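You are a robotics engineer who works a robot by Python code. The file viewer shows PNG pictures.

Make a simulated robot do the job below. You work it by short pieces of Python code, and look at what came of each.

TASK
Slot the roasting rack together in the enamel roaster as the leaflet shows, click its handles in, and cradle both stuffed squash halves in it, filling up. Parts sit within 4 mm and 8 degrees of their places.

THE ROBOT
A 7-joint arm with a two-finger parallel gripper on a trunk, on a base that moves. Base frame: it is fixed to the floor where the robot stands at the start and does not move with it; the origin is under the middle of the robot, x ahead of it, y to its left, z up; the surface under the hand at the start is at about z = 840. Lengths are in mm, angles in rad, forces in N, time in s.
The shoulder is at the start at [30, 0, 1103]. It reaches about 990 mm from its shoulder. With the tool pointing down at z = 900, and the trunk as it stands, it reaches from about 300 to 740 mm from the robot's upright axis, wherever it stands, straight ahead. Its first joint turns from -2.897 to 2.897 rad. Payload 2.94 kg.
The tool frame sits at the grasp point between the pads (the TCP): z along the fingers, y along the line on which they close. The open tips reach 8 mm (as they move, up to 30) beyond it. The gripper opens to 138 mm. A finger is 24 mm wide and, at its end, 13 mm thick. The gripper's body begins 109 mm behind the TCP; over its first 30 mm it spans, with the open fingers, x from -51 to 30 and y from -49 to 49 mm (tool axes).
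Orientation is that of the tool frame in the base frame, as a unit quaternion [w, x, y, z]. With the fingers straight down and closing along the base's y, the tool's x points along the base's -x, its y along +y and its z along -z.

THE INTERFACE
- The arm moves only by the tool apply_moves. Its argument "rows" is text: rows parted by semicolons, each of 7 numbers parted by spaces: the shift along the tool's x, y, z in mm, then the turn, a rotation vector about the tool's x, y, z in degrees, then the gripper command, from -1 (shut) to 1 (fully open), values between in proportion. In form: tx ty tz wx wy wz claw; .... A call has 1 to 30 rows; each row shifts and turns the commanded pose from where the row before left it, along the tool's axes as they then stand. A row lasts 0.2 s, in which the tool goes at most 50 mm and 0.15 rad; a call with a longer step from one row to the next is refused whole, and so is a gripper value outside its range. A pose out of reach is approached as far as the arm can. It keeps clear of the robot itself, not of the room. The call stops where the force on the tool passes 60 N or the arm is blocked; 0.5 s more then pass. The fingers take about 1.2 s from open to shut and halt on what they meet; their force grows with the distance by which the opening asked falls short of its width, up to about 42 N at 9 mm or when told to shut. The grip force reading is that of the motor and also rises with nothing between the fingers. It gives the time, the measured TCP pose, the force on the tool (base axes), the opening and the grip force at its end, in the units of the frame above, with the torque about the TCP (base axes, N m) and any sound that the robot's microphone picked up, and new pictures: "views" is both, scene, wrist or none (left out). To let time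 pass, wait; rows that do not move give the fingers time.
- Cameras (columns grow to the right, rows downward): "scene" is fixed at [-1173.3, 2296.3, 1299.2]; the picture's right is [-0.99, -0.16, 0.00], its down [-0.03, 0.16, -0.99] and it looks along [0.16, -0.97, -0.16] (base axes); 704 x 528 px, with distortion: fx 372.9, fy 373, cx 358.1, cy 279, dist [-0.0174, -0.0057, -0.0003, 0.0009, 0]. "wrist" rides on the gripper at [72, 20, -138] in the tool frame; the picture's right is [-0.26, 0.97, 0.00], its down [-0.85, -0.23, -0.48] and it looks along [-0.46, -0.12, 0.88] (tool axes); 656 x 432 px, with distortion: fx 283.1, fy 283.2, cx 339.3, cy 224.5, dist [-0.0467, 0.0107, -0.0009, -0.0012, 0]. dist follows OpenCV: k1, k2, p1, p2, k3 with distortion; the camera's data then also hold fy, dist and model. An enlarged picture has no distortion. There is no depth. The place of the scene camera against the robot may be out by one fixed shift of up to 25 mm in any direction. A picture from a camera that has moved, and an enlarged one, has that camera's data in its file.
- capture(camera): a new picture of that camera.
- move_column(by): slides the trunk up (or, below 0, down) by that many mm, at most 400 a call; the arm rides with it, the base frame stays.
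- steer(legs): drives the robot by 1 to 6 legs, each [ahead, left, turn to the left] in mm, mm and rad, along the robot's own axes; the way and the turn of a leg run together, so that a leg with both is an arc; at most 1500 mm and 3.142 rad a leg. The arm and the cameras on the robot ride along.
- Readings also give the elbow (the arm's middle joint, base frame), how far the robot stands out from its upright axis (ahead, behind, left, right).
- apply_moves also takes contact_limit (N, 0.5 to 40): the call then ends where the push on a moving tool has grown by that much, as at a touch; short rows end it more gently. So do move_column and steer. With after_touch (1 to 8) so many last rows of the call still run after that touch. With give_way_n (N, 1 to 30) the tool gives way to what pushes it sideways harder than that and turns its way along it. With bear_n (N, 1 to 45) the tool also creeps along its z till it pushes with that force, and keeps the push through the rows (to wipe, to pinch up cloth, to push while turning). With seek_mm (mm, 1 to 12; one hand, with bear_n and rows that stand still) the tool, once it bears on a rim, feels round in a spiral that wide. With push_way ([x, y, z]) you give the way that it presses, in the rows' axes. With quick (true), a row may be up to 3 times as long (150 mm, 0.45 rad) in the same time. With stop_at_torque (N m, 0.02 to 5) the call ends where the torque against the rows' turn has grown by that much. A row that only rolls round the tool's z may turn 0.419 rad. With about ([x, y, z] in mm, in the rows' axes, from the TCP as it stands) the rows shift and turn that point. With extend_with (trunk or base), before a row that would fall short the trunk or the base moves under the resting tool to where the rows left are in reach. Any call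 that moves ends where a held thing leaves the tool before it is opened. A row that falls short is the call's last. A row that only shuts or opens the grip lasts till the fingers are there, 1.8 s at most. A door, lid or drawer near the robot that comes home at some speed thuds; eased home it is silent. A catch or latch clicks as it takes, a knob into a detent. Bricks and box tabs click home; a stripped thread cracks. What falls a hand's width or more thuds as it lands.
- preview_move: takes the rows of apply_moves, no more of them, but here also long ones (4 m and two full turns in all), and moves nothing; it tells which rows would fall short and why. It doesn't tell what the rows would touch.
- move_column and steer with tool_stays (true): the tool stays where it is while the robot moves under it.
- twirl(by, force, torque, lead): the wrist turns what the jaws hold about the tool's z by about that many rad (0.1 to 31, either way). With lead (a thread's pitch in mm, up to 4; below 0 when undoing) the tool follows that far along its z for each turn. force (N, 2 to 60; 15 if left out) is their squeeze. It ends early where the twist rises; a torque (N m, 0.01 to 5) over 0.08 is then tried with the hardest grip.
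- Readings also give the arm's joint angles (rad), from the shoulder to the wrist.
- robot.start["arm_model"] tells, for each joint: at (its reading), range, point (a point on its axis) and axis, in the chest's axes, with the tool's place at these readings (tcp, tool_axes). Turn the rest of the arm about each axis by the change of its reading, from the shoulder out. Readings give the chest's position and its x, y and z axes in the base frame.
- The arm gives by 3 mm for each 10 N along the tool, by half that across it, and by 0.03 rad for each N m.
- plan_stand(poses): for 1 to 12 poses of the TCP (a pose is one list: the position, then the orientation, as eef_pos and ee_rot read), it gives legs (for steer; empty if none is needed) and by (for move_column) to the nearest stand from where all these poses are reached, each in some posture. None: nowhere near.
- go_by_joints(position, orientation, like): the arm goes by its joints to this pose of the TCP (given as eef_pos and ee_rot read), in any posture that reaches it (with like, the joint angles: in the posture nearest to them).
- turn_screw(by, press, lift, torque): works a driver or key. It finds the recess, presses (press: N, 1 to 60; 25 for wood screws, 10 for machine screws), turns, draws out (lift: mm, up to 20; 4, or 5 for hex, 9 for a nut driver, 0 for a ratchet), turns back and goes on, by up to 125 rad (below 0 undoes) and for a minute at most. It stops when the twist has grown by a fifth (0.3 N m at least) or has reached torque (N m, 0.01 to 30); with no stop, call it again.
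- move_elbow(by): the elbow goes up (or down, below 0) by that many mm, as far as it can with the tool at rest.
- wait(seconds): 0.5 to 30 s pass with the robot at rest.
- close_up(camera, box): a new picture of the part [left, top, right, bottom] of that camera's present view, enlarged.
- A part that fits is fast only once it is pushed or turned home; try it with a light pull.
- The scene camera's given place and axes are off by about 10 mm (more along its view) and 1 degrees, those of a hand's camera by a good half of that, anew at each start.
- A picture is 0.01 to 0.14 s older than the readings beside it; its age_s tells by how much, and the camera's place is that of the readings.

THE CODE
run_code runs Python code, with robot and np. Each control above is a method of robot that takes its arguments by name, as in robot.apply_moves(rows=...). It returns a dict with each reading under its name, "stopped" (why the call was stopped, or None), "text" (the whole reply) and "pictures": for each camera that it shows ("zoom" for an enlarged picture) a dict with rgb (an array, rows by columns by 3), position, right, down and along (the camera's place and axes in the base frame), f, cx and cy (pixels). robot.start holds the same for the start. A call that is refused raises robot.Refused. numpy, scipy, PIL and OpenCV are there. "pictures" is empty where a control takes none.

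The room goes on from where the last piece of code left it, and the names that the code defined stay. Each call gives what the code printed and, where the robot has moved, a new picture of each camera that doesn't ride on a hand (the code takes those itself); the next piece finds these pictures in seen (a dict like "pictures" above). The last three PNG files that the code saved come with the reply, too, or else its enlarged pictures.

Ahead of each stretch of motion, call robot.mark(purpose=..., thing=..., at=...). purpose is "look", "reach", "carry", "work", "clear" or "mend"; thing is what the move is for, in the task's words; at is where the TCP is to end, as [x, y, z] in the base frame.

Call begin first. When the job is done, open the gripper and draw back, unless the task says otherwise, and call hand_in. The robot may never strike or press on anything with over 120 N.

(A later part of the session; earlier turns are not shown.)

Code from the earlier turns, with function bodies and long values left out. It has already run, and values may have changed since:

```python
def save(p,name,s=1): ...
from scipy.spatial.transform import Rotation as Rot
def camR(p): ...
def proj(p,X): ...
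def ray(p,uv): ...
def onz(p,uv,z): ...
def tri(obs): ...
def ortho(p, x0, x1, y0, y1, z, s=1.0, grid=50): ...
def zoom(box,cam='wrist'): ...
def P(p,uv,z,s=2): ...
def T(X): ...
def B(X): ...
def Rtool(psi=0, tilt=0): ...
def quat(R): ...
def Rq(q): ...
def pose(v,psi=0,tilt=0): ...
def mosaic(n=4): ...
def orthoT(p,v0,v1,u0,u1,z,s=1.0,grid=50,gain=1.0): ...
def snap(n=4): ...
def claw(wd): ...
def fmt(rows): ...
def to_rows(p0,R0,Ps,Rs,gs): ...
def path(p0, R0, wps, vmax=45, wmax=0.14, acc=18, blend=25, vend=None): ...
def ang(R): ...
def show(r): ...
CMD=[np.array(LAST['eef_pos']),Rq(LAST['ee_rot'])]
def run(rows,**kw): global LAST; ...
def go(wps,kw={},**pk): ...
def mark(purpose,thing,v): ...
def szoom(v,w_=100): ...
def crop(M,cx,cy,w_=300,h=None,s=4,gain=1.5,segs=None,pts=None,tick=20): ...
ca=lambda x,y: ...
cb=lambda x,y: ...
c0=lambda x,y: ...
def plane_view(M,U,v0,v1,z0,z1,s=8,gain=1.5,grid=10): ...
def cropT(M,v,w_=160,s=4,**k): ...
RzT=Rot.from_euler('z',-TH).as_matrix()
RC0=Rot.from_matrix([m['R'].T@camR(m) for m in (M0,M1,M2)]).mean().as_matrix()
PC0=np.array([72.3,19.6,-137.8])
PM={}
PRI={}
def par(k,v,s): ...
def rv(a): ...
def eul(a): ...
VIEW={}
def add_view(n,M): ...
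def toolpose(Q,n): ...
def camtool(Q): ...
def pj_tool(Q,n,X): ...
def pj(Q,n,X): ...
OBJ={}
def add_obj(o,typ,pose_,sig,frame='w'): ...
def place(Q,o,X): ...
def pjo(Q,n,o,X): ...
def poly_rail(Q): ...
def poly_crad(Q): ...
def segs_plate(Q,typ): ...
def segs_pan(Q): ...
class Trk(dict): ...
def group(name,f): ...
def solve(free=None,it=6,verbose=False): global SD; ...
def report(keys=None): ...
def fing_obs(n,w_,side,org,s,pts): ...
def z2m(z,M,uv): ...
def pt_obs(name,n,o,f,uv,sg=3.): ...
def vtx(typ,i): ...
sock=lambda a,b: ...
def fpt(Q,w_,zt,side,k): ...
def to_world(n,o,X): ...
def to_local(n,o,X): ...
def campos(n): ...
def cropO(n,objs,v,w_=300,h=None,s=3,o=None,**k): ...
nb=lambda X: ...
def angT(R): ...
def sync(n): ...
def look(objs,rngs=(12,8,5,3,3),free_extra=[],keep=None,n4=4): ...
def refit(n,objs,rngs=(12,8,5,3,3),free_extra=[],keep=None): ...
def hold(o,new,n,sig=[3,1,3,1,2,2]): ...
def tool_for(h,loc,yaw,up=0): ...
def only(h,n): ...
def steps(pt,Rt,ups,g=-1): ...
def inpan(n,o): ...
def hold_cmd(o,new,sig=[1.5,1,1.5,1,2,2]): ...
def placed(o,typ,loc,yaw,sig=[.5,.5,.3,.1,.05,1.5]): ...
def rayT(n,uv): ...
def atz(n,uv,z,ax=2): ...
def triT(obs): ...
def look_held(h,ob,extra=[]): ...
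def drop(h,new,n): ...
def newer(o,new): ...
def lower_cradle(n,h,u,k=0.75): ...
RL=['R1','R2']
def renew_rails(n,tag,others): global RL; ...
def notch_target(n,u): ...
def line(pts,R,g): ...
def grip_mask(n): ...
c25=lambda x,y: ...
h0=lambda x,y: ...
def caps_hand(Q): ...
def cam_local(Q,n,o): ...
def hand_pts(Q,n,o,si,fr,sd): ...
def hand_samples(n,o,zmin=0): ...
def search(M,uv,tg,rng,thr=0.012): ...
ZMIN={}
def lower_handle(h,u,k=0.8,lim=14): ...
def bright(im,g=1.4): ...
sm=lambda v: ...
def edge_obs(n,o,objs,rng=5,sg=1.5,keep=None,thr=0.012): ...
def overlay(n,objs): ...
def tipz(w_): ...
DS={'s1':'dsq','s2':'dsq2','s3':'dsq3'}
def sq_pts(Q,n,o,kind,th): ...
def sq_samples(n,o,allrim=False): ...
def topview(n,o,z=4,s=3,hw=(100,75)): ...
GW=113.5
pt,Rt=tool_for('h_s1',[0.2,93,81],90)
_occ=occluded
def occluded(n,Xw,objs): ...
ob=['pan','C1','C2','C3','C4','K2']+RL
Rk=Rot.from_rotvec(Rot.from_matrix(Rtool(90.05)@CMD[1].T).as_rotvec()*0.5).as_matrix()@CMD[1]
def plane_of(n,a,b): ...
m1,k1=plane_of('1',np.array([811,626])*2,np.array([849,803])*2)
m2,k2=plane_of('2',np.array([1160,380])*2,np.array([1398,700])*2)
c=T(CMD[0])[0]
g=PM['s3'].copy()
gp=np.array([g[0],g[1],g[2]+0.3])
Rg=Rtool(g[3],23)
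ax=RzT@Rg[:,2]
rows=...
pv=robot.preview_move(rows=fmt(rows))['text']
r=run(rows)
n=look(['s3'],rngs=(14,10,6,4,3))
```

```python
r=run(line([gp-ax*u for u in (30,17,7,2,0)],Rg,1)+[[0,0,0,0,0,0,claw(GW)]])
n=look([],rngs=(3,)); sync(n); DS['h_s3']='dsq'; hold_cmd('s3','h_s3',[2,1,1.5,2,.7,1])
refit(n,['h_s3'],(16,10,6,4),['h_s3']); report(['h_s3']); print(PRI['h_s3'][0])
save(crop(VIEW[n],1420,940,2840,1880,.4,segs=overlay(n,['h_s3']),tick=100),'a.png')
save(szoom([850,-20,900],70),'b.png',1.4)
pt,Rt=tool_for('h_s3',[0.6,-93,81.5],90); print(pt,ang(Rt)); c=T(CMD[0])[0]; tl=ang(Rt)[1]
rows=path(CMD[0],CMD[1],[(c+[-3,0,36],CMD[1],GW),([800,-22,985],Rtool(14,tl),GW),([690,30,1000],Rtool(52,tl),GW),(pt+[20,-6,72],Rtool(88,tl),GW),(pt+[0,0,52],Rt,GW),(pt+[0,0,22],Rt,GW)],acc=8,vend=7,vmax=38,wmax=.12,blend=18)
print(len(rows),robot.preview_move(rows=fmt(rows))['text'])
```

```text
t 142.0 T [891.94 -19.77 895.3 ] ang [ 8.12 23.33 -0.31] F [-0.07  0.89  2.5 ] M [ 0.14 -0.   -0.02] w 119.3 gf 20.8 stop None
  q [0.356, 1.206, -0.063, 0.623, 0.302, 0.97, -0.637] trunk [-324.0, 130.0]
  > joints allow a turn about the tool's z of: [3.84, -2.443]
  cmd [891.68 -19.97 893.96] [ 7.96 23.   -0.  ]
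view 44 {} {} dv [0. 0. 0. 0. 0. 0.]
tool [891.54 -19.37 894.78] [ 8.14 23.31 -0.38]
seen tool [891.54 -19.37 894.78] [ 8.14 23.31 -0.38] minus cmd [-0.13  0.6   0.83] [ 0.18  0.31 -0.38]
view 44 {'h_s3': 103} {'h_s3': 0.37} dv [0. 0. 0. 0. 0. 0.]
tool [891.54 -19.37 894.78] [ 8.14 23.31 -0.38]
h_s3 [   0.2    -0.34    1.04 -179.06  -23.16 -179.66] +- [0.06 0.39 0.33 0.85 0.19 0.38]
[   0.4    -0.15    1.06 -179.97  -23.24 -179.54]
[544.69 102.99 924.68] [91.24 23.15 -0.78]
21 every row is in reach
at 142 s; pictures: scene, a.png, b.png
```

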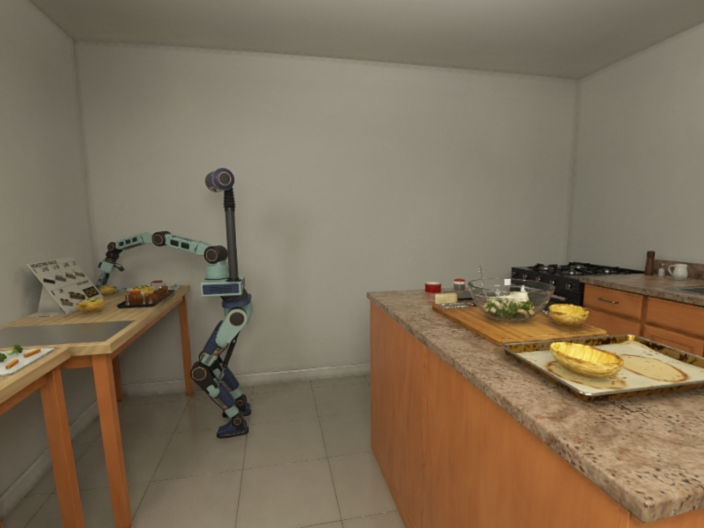

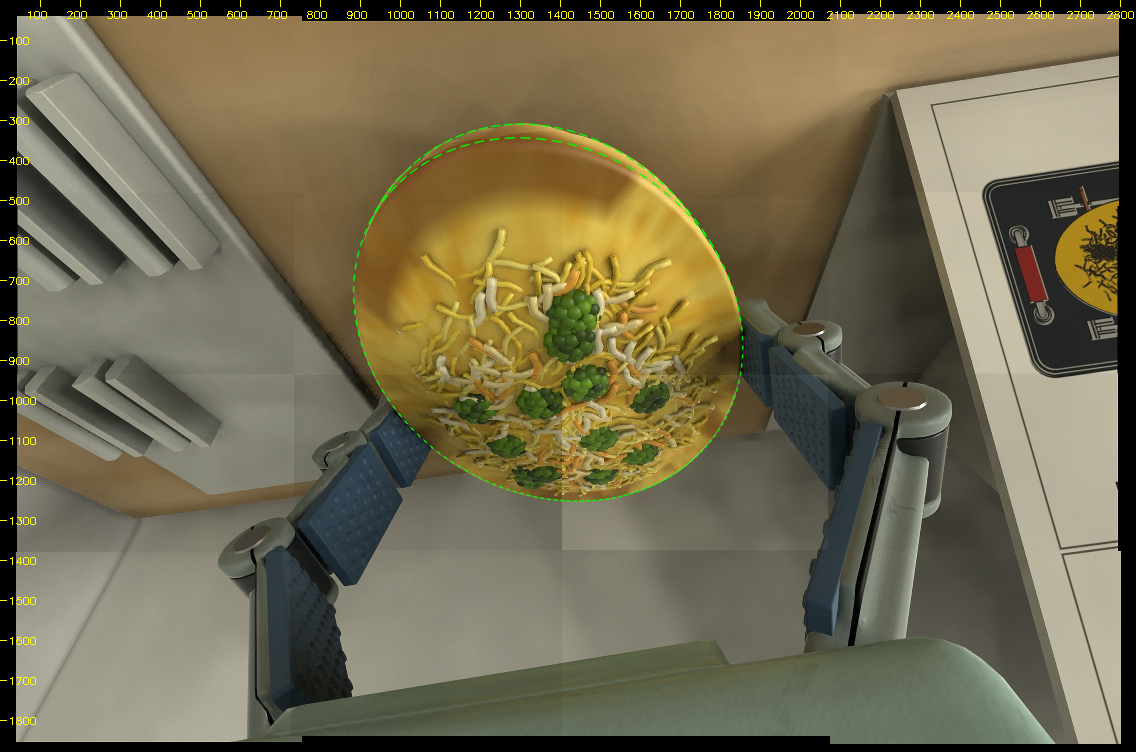

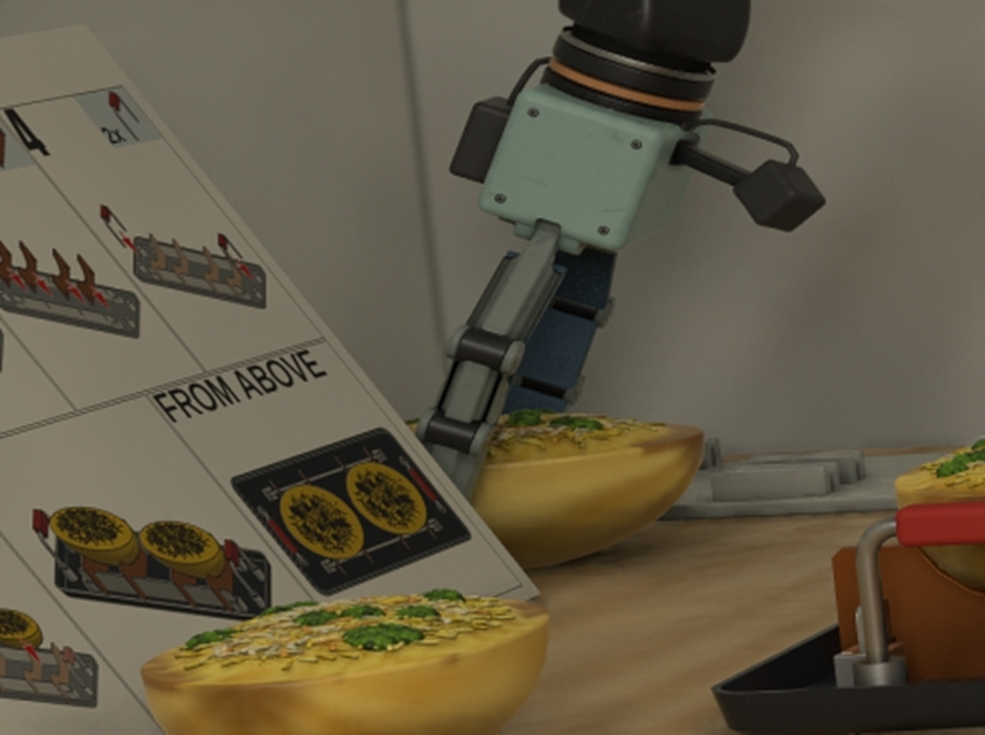

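```python
PRI['h_s3'][1][3]=0.5; refit(n,['h_s3'],(4,),['h_s3'])
pt,Rt=tool_for('h_s3',[0.6,-93,81.5],90); print(pt,ang(Rt)); tl=ang(Rt)[1]
mark('carry','second stuffed squash half',pt)
rows=path(CMD[0],CMD[1],[(c+[-3,0,36],CMD[1],GW),([800,-22,985],Rtool(14,tl),GW),([690,30,1000],Rtool(52,tl),GW),(pt+[20,-6,72],Rtool(88,tl),GW),(pt+[0,0,52],Rt,GW),(pt+[0,0,18],Rt,GW)],acc=8,vend=7,vmax=38,wmax=.12,blend=18)
r=run(rows)
ob=['pan','C1','C2','C3','C4','K1','K2','S1']+RL
n=look_held('h_s3',ob)
save(crop(VIEW[n],1420,940,2840,1880,.45,segs=overlay(n,ob+['h_s3']),tick=100),'a.png')
save(szoom([545,150,930],80),'b.png',1.6)
```

```text
view 44 {'h_s3': 102} {'h_s3': 0.4} dv [0. 0. 0. 0. 0. 0.]
tool [891.54 -19.37 894.78] [ 8.14 23.31 -0.38]
[544.99 102.92 924.89] [90.38 23.03 -0.21]
t 146.6 T [545.86 102.27 944.4 ] ang [90.32 23.   -0.13] F [ 0.55 -1.3  -3.7 ] M [-0.03 -0.02 -0.03] w 119.3 gf 20.4 stop None
  q [0.773, 0.478, 0.333, 1.878, 0.246, 1.007, -2.192] trunk [-324.0, 130.0]
  > joints allow a turn about the tool's z of: [5.934, -1.92]
  cmd [544.99 102.92 942.89] [90.38 23.03 -0.21]
view 45 {'h_s3': 99, 'pan': 75, 'C1': 33, 'C2': 41, 'C3': 0, 'C4': 63, 'K1': 11, 'K2': 26, 'S1': 117, 'R1c': 60, 'R2c': 28} {'h_s3': 0.5, 'pan': 0.54, 'C1': 0.51, 'C2': 0.76, 'C4': 0.99, 'K1': 1.58, 'K2': 1.88, 'S1': 0.32, 'R1c': 0.62, 'R2c': 0.53} dv [ 0.24 -0.79  0.21  0.01 -0.    0.07]
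tool [546.04 101.68 943.71] [90.45 22.99 -0.2 ]
view 45 {'h_s3': 99, 'pan': 75, 'C1': 33, 'C2': 37, 'C3': 0, 'C4': 62, 'K1': 11, 'K2': 26, 'S1': 116, 'R1c': 59, 'R2c': 29} {'h_s3': 0.28, 'pan': 0.48, 'C1': 0.47, 'C2': 0.72, 'C4': 0.97, 'K1': 1.45, 'K2': 1.55, 'S1': 0.36, 'R1c': 0.74, 'R2c': 0.52} dv [ 0.25 -0.78  0.18  0.01  0.    0.08]
tool [546.04 101.68 943.69] [90.45 22.99 -0.2 ]
h_s3 [   0.22    0.07    1.29 -179.74  -22.71 -180.26] +- [0.06 0.22 0.22 0.44 0.14 0.25]
[[   1.6  -154.24   99.96]
 [   1.53  -94.24  100.26]
 [   1.47  -34.24  100.56]
 [   1.2   -94.52  157.26]]
at 147 s; pictures: scene, a.png, b.png
```

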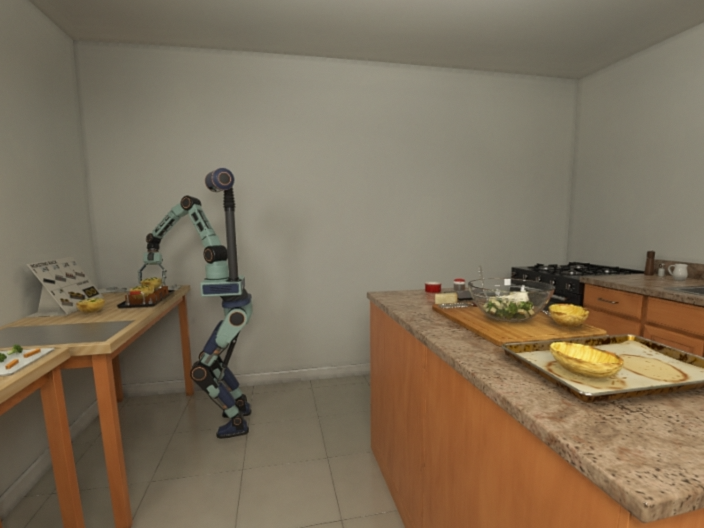

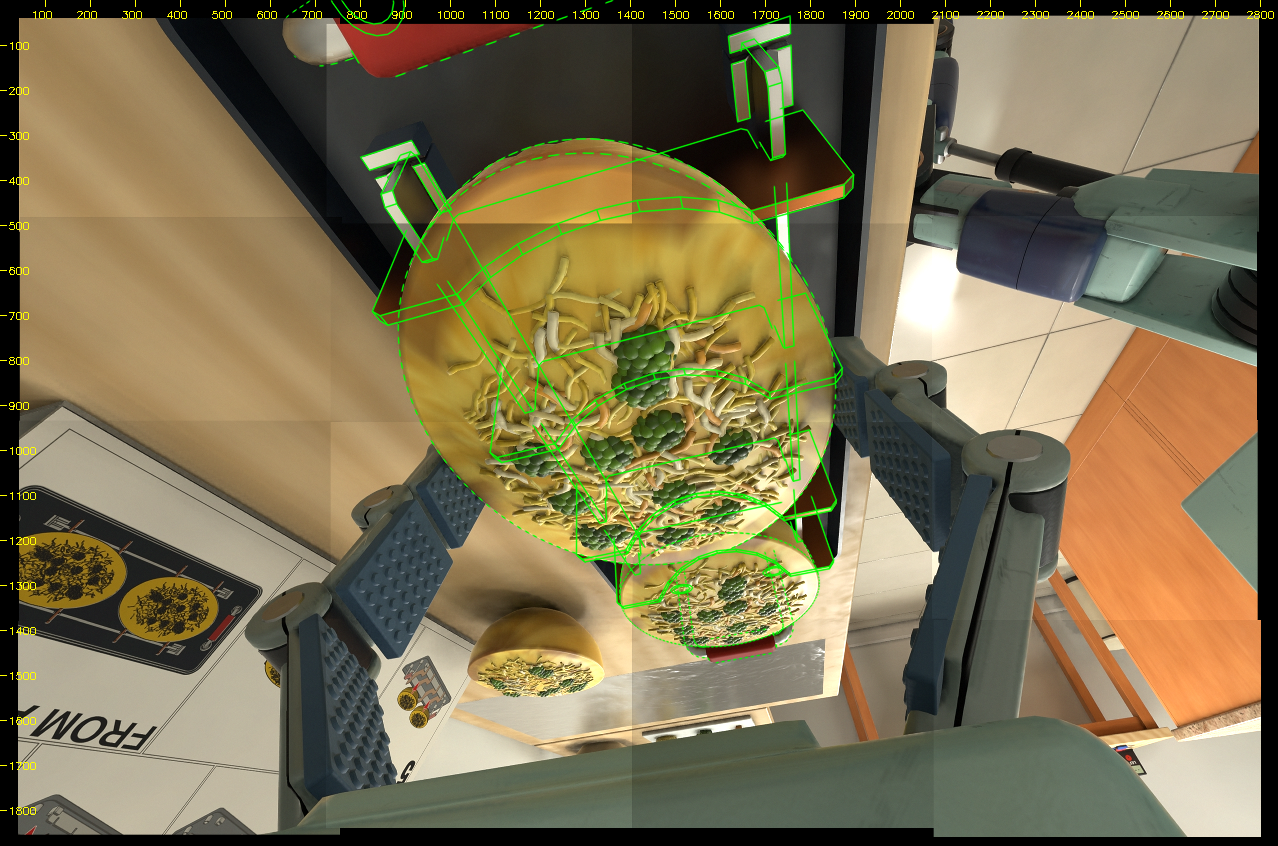

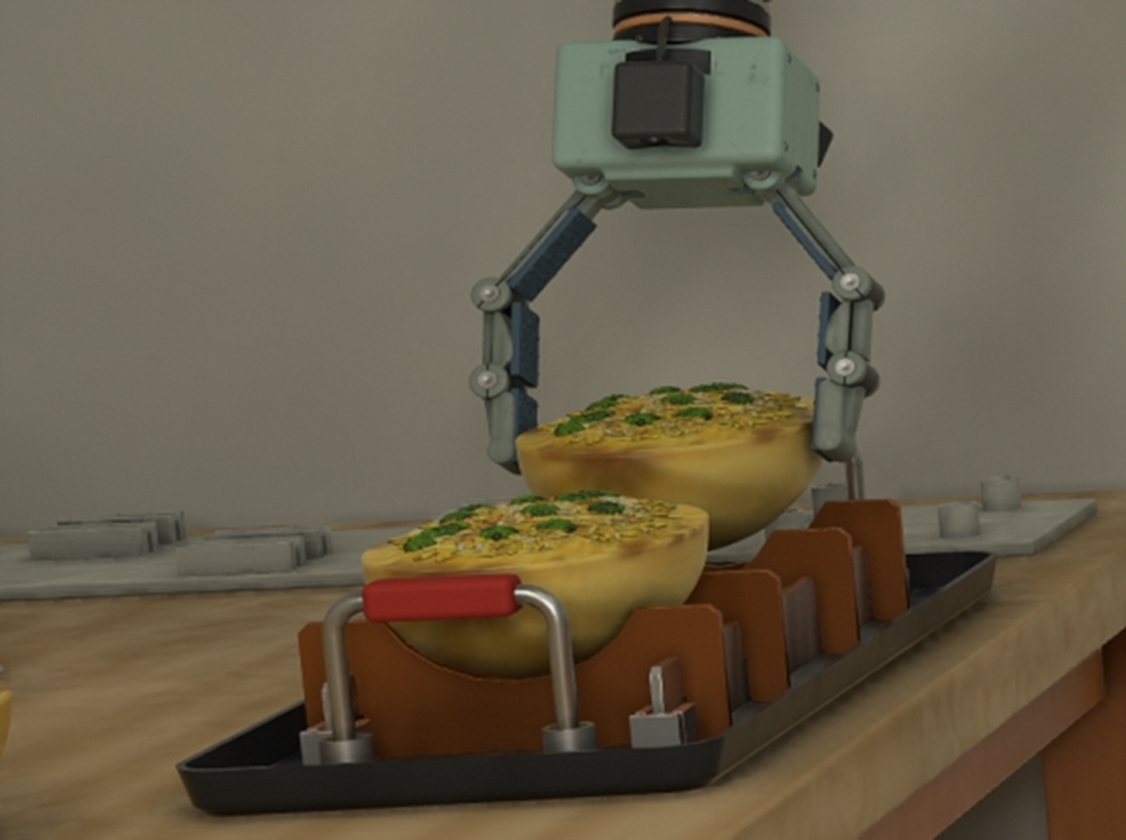

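```python
sync(n); c=T(CMD[0])[0]
r=run(line([c+[-.7,.9,-u] for u in (3,7,11,14,16,17.5,19,20.5,22,23.5,25,26.5)],CMD[1],claw(GW)),contact_limit=6)
n=look_held('h_s3',ob)
save(crop(VIEW[n],1420,840,1800,1500,.6,segs=overlay(n,ob+['h_s3']),tick=100),'a.png')
save(szoom([545,150,920],80),'b.png',1.6)
```

```text
seen tool [546.04 101.68 943.69] [90.45 22.99 -0.2 ] minus cmd [ 1.05 -1.24  0.79] [ 0.07 -0.04  0.01]
t 149.1 T [545.43 102.01 924.5 ] ang [90.32 23.   -0.13] F [-1.69  0.36 -2.8 ] M [ 0.02  0.01 -0.02] w 119.3 gf 20.9 stop stopped in row 10: the force on the tool changed by as much as was asked; the commanded pose now lies on the row's line, as far along as the tool got
  q [0.77, 0.511, 0.33, 1.892, 0.241, 0.962, -2.201] trunk [-324.0, 129.0]
  > joints allow a turn about the tool's z of: [5.934, -1.92]
  > stopped in row 10: the force on the tool changed by as much as was asked; the commanded pose now lies on the row's line, as far along as the tool got
  cmd [545.34 102.58 917.19] [90.45 22.99 -0.2 ]
view 46 {'h_s3': 100, 'pan': 78, 'C1': 32, 'C2': 73, 'C3': 0, 'C4': 44, 'K1': 17, 'K2': 25, 'S1': 118, 'R1c': 71, 'R2c': 28} {'h_s3': 0.38, 'pan': 0.66, 'C1': 0.7, 'C2': 0.54, 'C4': 1.17, 'K1': 1.63, 'K2': 1.84, 'S1': 0.33, 'R1c': 0.8, 'R2c': 0.49} dv [-0.34  0.34  0.15 -0.    0.    0.09]
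tool [545.39 102.57 924.86] [90.43 23.02 -0.24]
view 46 {'h_s3': 101, 'pan': 78, 'C1': 32, 'C2': 73, 'C3': 0, 'C4': 45, 'K1': 16, 'K2': 25, 'S1': 118, 'R1c': 71, 'R2c': 28} {'h_s3': 0.27, 'pan': 0.53, 'C1': 0.62, 'C2': 0.48, 'C4': 1.25, 'K1': 1.69, 'K2': 1.75, 'S1': 0.38, 'R1c': 0.77, 'R2c': 0.53} dv [-0.36  0.33  0.14 -0.   -0.01  0.09]
tool [545.38 102.57 924.85] [90.43 23.02 -0.25]
h_s3 [   0.23   -0.03    1.35 -179.8   -22.53 -180.15] +- [0.06 0.21 0.22 0.44 0.14 0.25]
[[   1.05 -153.34   80.85]
 [   0.97  -93.34   81.37]
 [   0.89  -33.34   81.89]
 [   0.67  -93.83  138.37]]
at 149 s; pictures: scene, a.png, b.png
```

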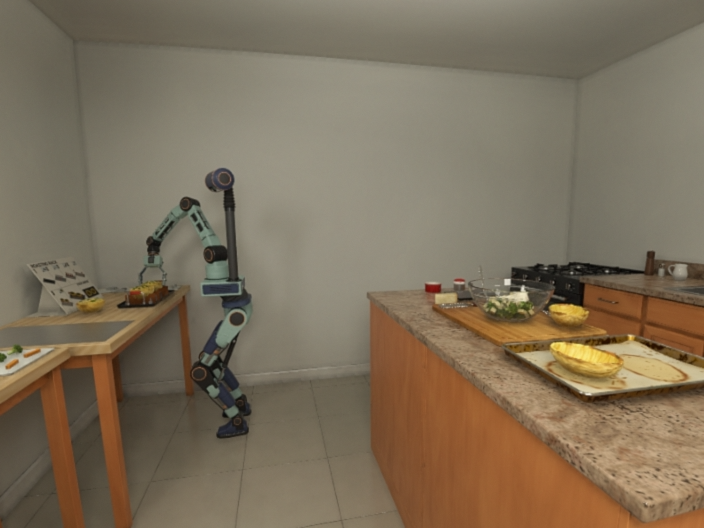

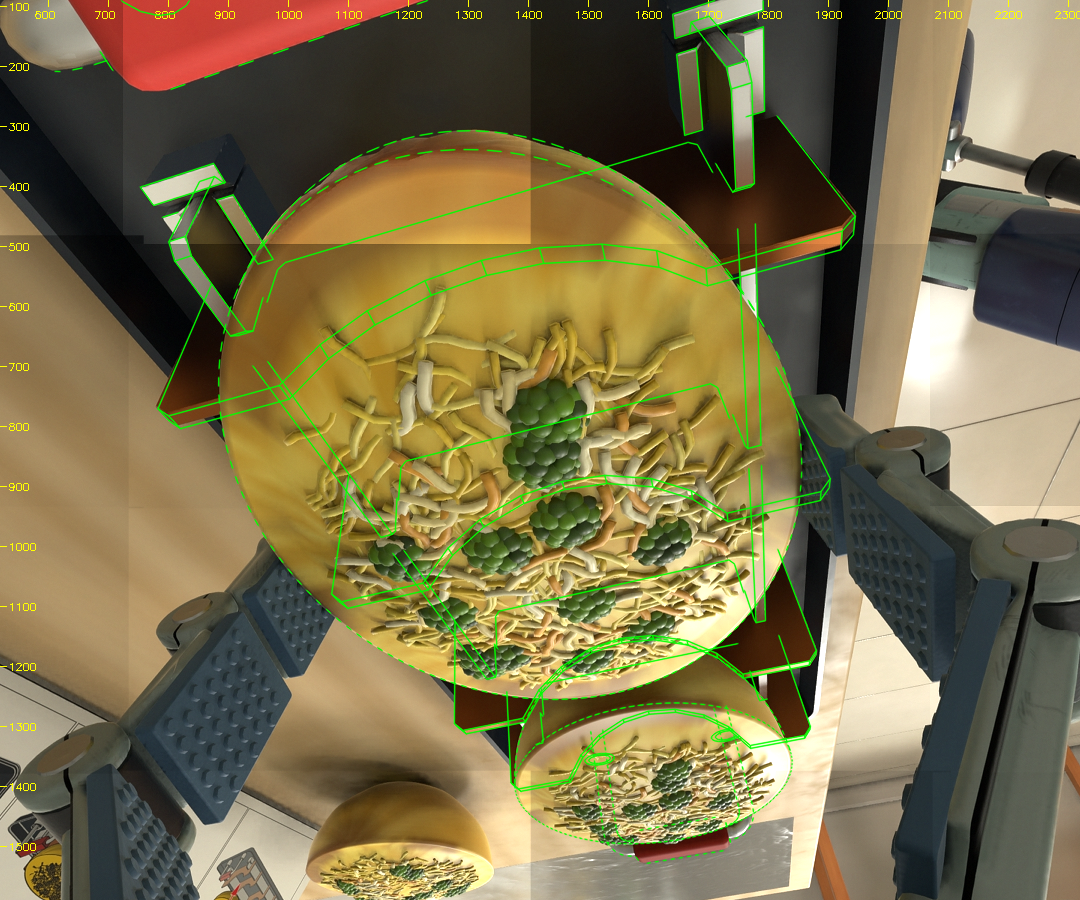

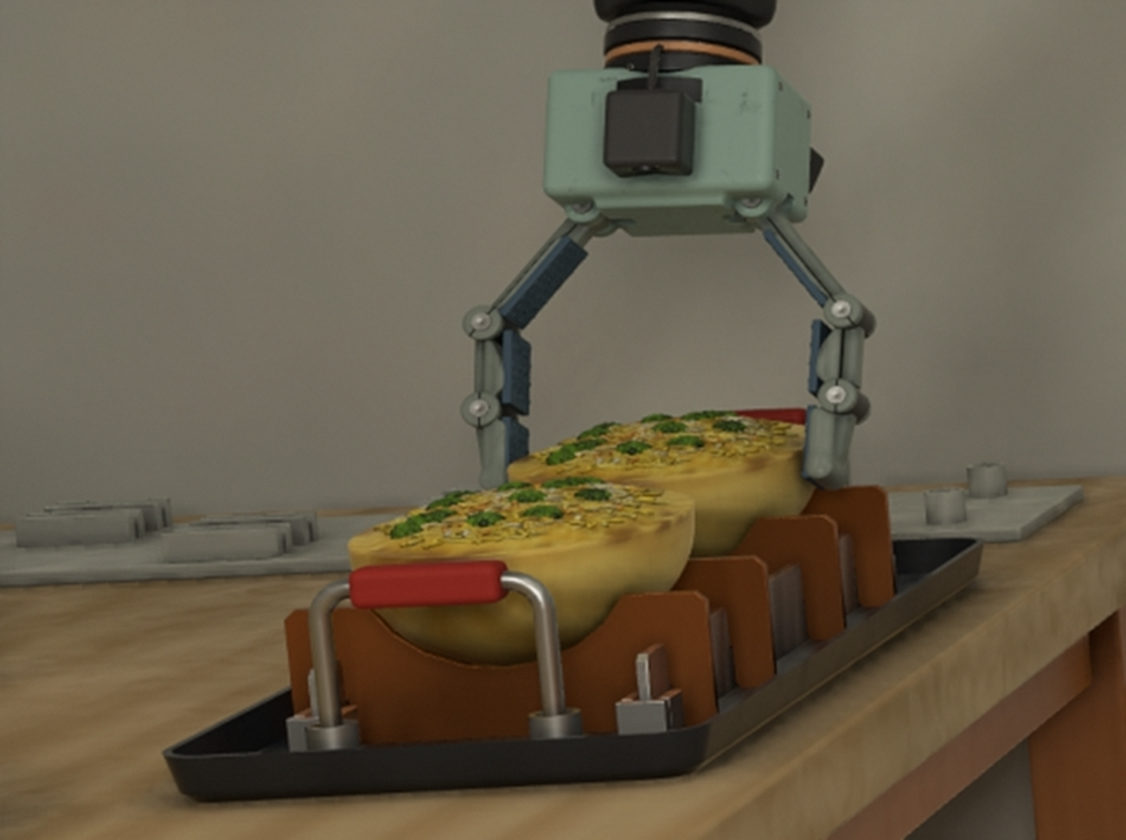

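```python
sync(n); DS['S3']='dsq'; drop('h_s3','S3',n); c=T(CMD[0])[0]
mark('clear','second stuffed squash half',[540,75,1080])
rows=[[0,0,0,0,0,0,1]]+path(CMD[0],CMD[1],[(c+[0,-15,48],CMD[1],138),([540,75,1080],Rtool(90,3),138)],acc=12,vend=12,blend=16)
print(robot.preview_move(rows=fmt(rows))['text'])
r=run(rows)
fin={'R1c':(-60,0),'R2c':(60,0),'C1':(0,133),'C2':(0,53),'C3':(0,-53),'C4':(0,-133),'K1':(0,-202),'K2':(0,202),'S1':(0,93),'S3':(0,-93)}
for o in fin:
    add_obj('F'+o,OBJ[o][0],PM[o].copy(),[2,2,1.5,2,2,2])
    if o in DS: DS['F'+o]=DS[o]
FO=['F'+o for o in fin]
n=look(['pan','s2']+FO,rngs=(10,6,4)); refit(n,['pan','s2']+FO,(5,4,3),FO)
for o in fin: print(o,'off',to_local(n,'pan',PM['F'+o][None,:3])[0]-[*fin[o],0],'angles',PM['F'+o][3:],'+-',SD['F'+o][:3])
save(crop(VIEW[n],1420,940,2840,1880,.5,tick=0),'a.png')
save(szoom([600,200,930],100),'b.png',1.6)
```

```text
seen tool [545.38 102.57 924.85] [90.43 23.02 -0.25] minus cmd [ 0.04 -0.02  7.66] [-0.02  0.03 -0.05]
every row is in reach
t 151.6 T [ 541.77   75.87 1079.6 ] ang [89.76  3.08  0.15] F [ 0.15 -0.71  0.5 ] M [ 0.    0.   -0.01] w 138.0 gf 0.0 stop None
  q [0.646, 0.187, 0.305, 1.778, -0.007, 1.206, -1.911] trunk [-324.0, 129.0]
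  > joints allow a turn about the tool's z of: [5.061, -1.047]
  cmd [ 540.   75. 1080.] [90.  3.  0.]
view 47 {'pan': 204, 's2': 122, 'FR1c': 91, 'FR2c': 68, 'FC1': 49, 'FC2': 74, 'FC3': 50, 'FC4': 35, 'FK1': 63, 'FK2': 64, 'FS1': 119, 'FS3': 118} {'pan': 0.23, 's2': 0.27, 'FR1c': 0.53, 'FR2c': 0.44, 'FC1': 0.48, 'FC2': 0.5, 'FC3': 1.43, 'FC4': 1.18, 'FK1': 1.12, 'FK2': 0.97, 'FS1': 0.26, 'FS3': 0.28} dv [0.24 0.23 0.64 0.04 0.04 0.1 ]
tool [ 541.31   75.86 1080.23] [89.93  3.1   0.21]
view 47 {'pan': 198, 's2': 122, 'FR1c': 86, 'FR2c': 68, 'FC1': 49, 'FC2': 75, 'FC3': 52, 'FC4': 68, 'FK1': 63, 'FK2': 62, 'FS1': 119, 'FS3': 117} {'pan': 0.23, 's2': 0.32, 'FR1c': 0.3, 'FR2c': 0.44, 'FC1': 0.28, 'FC2': 0.24, 'FC3': 0.28, 'FC4': 0.32, 'FK1': 1.05, 'FK2': 0.26, 'FS1': 0.22, 'FS3': 0.14} dv [ 0.09  0.34  0.4  -0.   -0.    0.05]
tool [ 541.16   75.97 1079.99] [89.88  3.06  0.17]
R1c off [ 0.83 -0.67  0.65] angles [90.15  0.35 -0.61] +- [0.37 0.51 0.81]
R2c off [-0.17 -0.81  0.56] angles [89.92  0.51  0.58] +- [0.58 0.48 0.78]
C1 off [-0.09  0.79  0.05] angles [0.16 0.05 0.88] +- [0.26 1.01 0.55]
C2 off [ 0.25 -0.22  0.3 ] angles [0.06 0.08 0.96] +- [0.18 0.47 0.5 ]
C3 off [ 0.95 -0.15  0.31] angles [-0.02 -0.02 -0.68] +- [0.22 0.61 0.51]
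C4 off [0.96 0.26 0.37] angles [-0.   -0.13  1.77] +- [0.19 0.2  0.5 ]
K1 off [ 0.33 -0.23  2.84] angles [-179.83    0.37    0.17] +- [1.03 0.21 1.3 ]
K2 off [0.26 0.25 0.51] angles [179.91   0.09  -0.44] +- [0.58 1.57 0.78]
S1 off [ 0.19 -0.49 81.19] angles [89.88 -0.45 -0.04] +- [0.35 0.63 0.79]
S3 off [ 0.96 -0.68 80.82] angles [89.89 -0.96  0.12] +- [0.31 0.17 0.86]
at 152 s; pictures: scene, a.png, b.png
```

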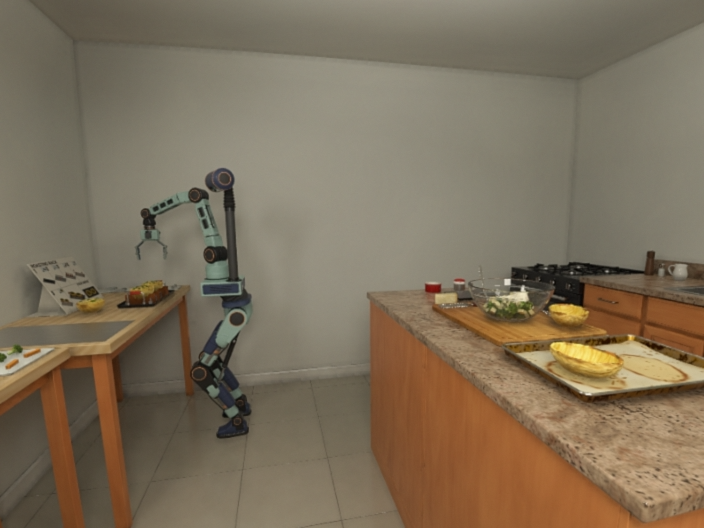

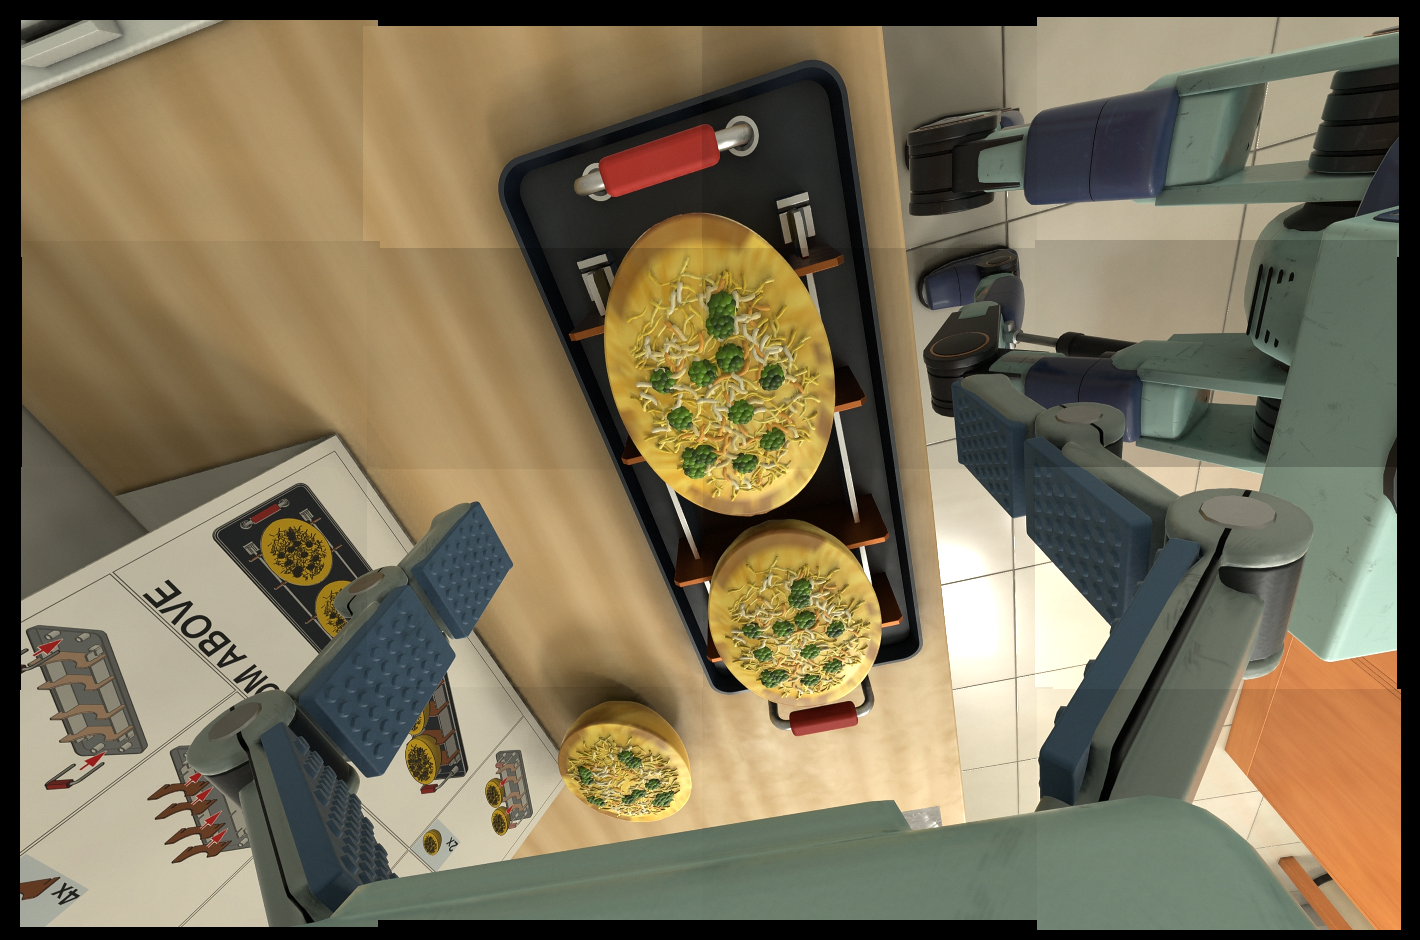

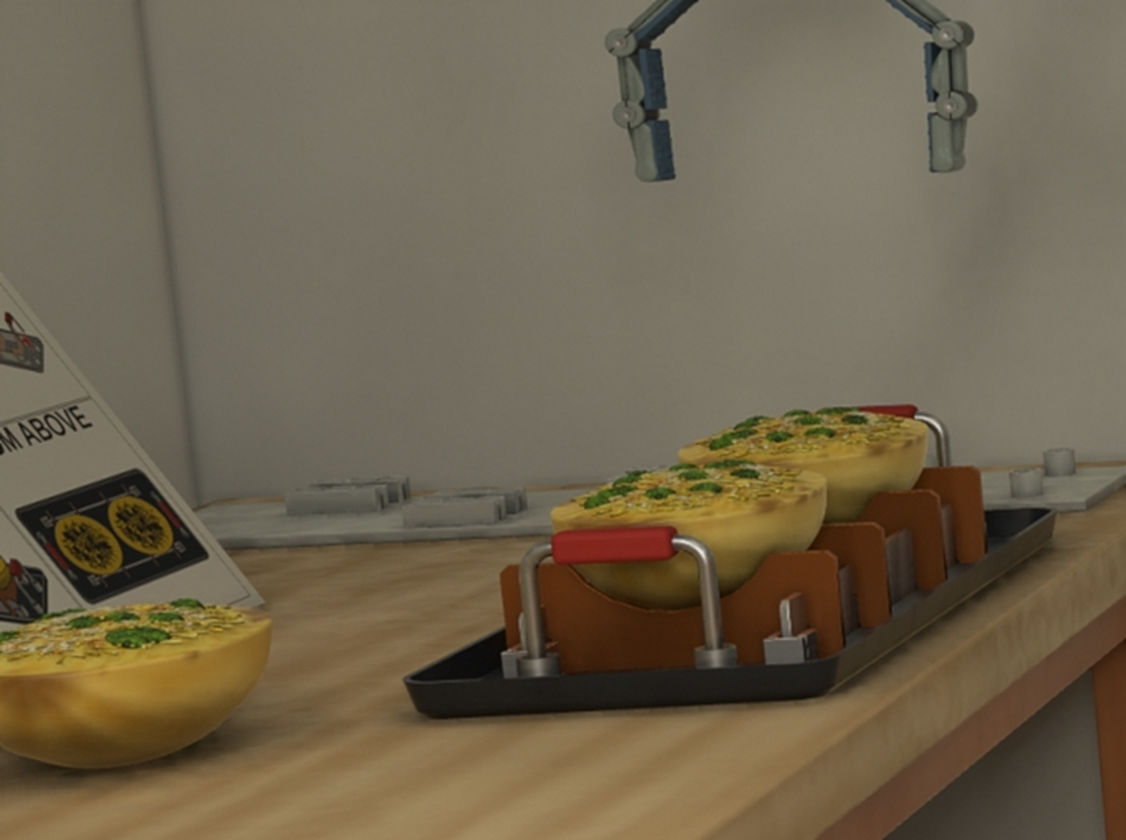

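```python
for rng in (8,5,3):
    for v in ('37','45','46','47'):
        for o in ('FK1','FK2'): edge_obs(v,o,[] if v=='37' else ['S1'],rng=rng)
    solve(['FK1','FK2'])
for o in ('K1','K2'): print(o,to_local(n,'pan',PM['F'+o][None,:3])[0]-[*fin[o],0],PM['F'+o][3:],SD['F'+o][:3])
save(szoom([545,200,900],60),'b.png',1.4)
```

```text
K1 [ 0.4  -0.37  2.18] [-179.81    0.44    0.21] [0.09 0.1  0.08]
K2 [0.09 0.23 0.4 ] [180.04   0.09  -0.13] [0.22 0.45 0.1 ]
at 152 s; pictures: b.png
```

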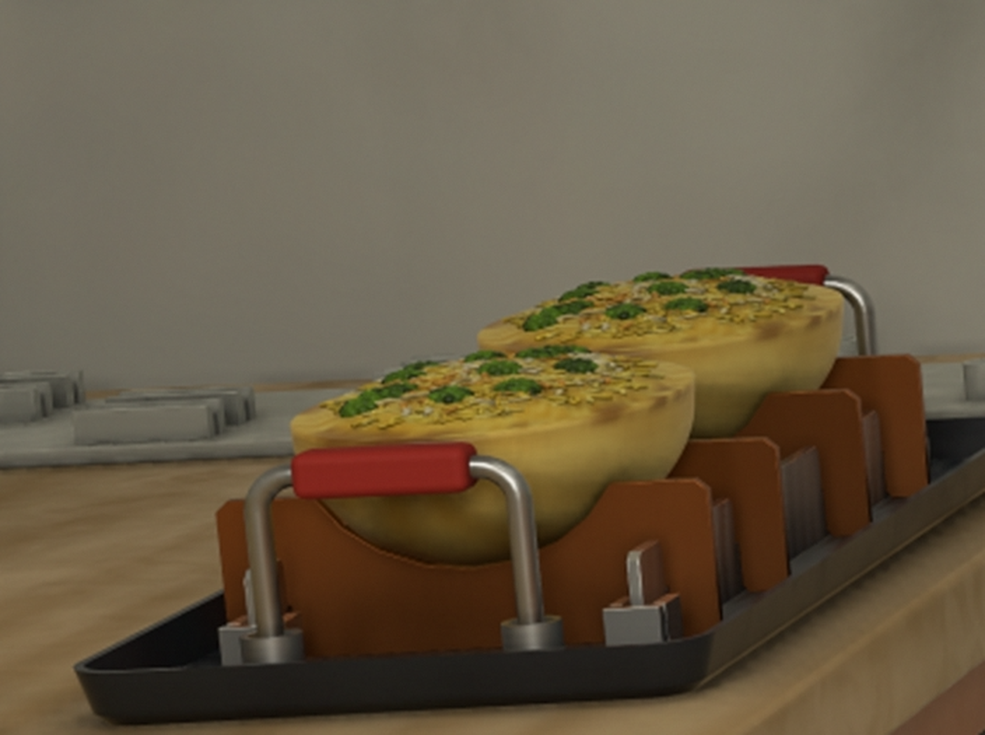

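```python
zs=szoom([545,200,900],50); Ms=dict(zs); Ms['R']=camR(zs)@RC0.T; Ms['pos']=zs['position']-Ms['R']@PC0; Ms['grip']=138
add_view('sc',Ms); PRI['vsc'][1][:]=[15,15,15,1.5,1.5,1.5]; Ms['mask']=np.zeros(zs['rgb'].shape[:2],np.uint8)
z60=szoom([545,200,900],60); cv=lambda x,y:z2m(z60,Ms,(np.array([x,y])+.5)/1.4-.5)
for k,(o,X,uv) in enumerate([('FC1',[-74,2,57],(703,481)),('FC1',[74,2,57],(228,501)),('FC4',[-74,2,57],(910,355)),('FC2',[-74,2,57],(767,437))]): pt_obs(f'sc{k}','sc',o,(lambda X:lambda Q:np.array(X,float))(X),cv(*uv),2)
solve(['vsc'],it=15)
cs=['FC1','FC2','FC3','FC4']
for rng in (5,3,2.5):
    for o in cs: edge_obs('sc',o,cs+['FS1','FS3'],rng=rng,keep=lambda X:X[:,2]>38)
    solve(['vsc'])
for o in ('K1','K2'): add_obj('G'+o,'hand',PM['F'+o].copy(),[.5,.1,5,.1,.2,.1]); ZMIN['G'+o]=60
for rng in (6,4,3):
    cnt=[edge_obs('sc',o,cs+['FS1','FS3'],rng=rng) for o in ('GK1','GK2')]; solve(['GK1','GK2'])
for o in ('K1','K2'): print(o,cnt,to_local(n,'pan',PM['G'+o][None,:3])[0]-[*fin[o],0])
save(crop(Ms,352,264,704,528,2,segs=overlay('sc',cs+['GK1','GK2']),tick=0),'a.png')
```

```text
K1 [26, 54] [ 0.62 -0.37  0.83]
K2 [26, 54] [0.54 0.24 0.02]
at 152 s; pictures: a.png
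```

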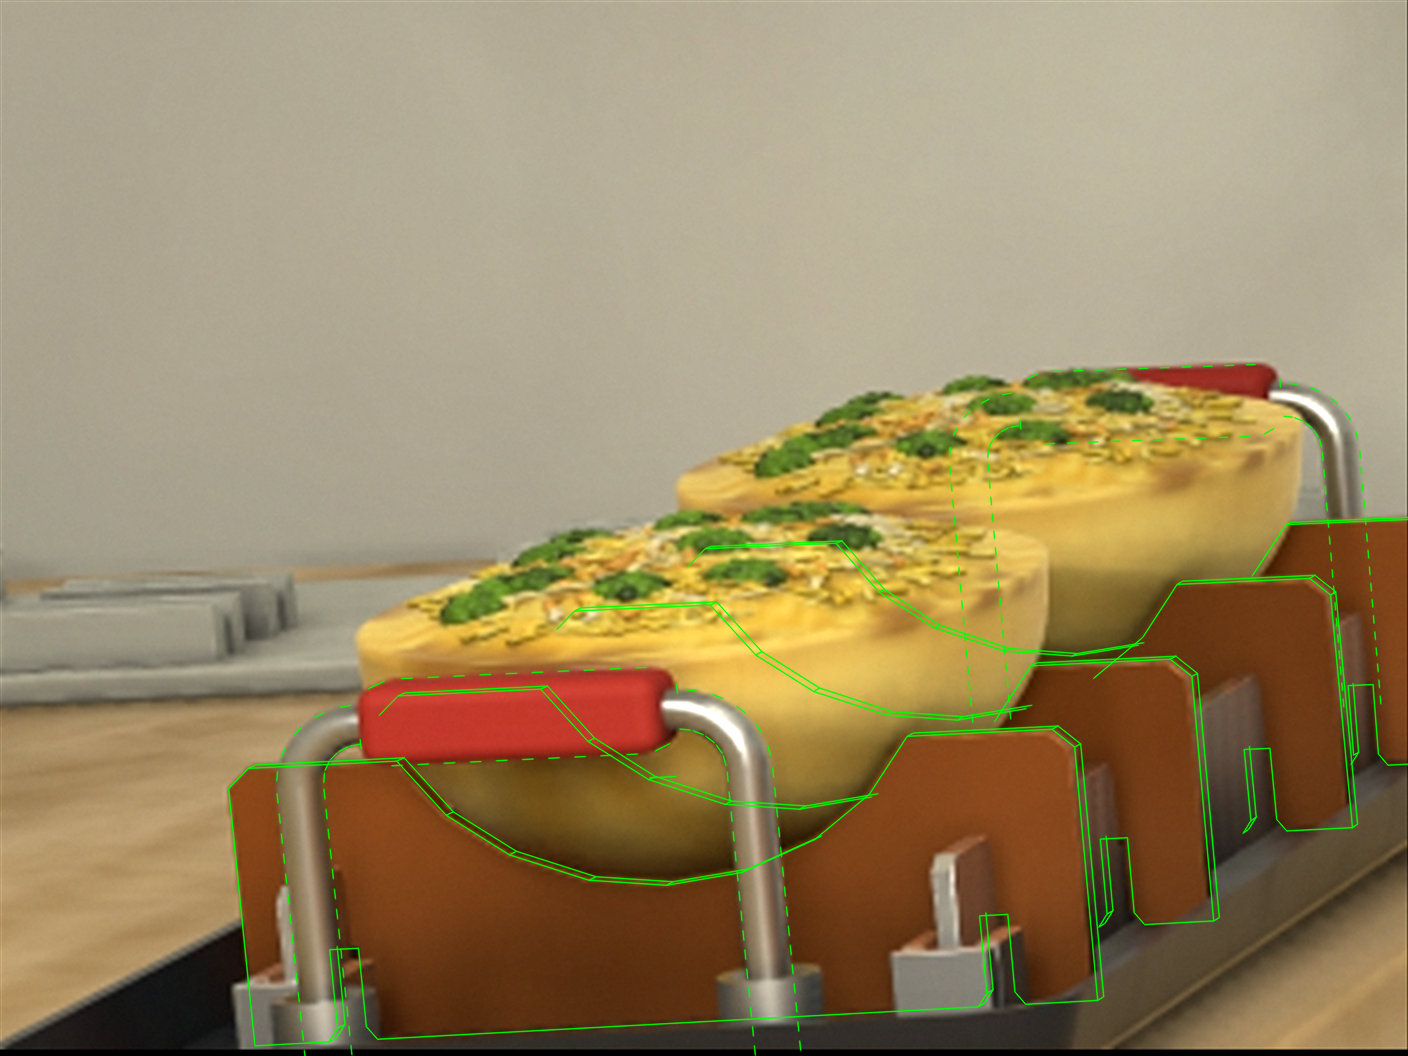

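Request:
hand_in()

```text
Handed in.
```

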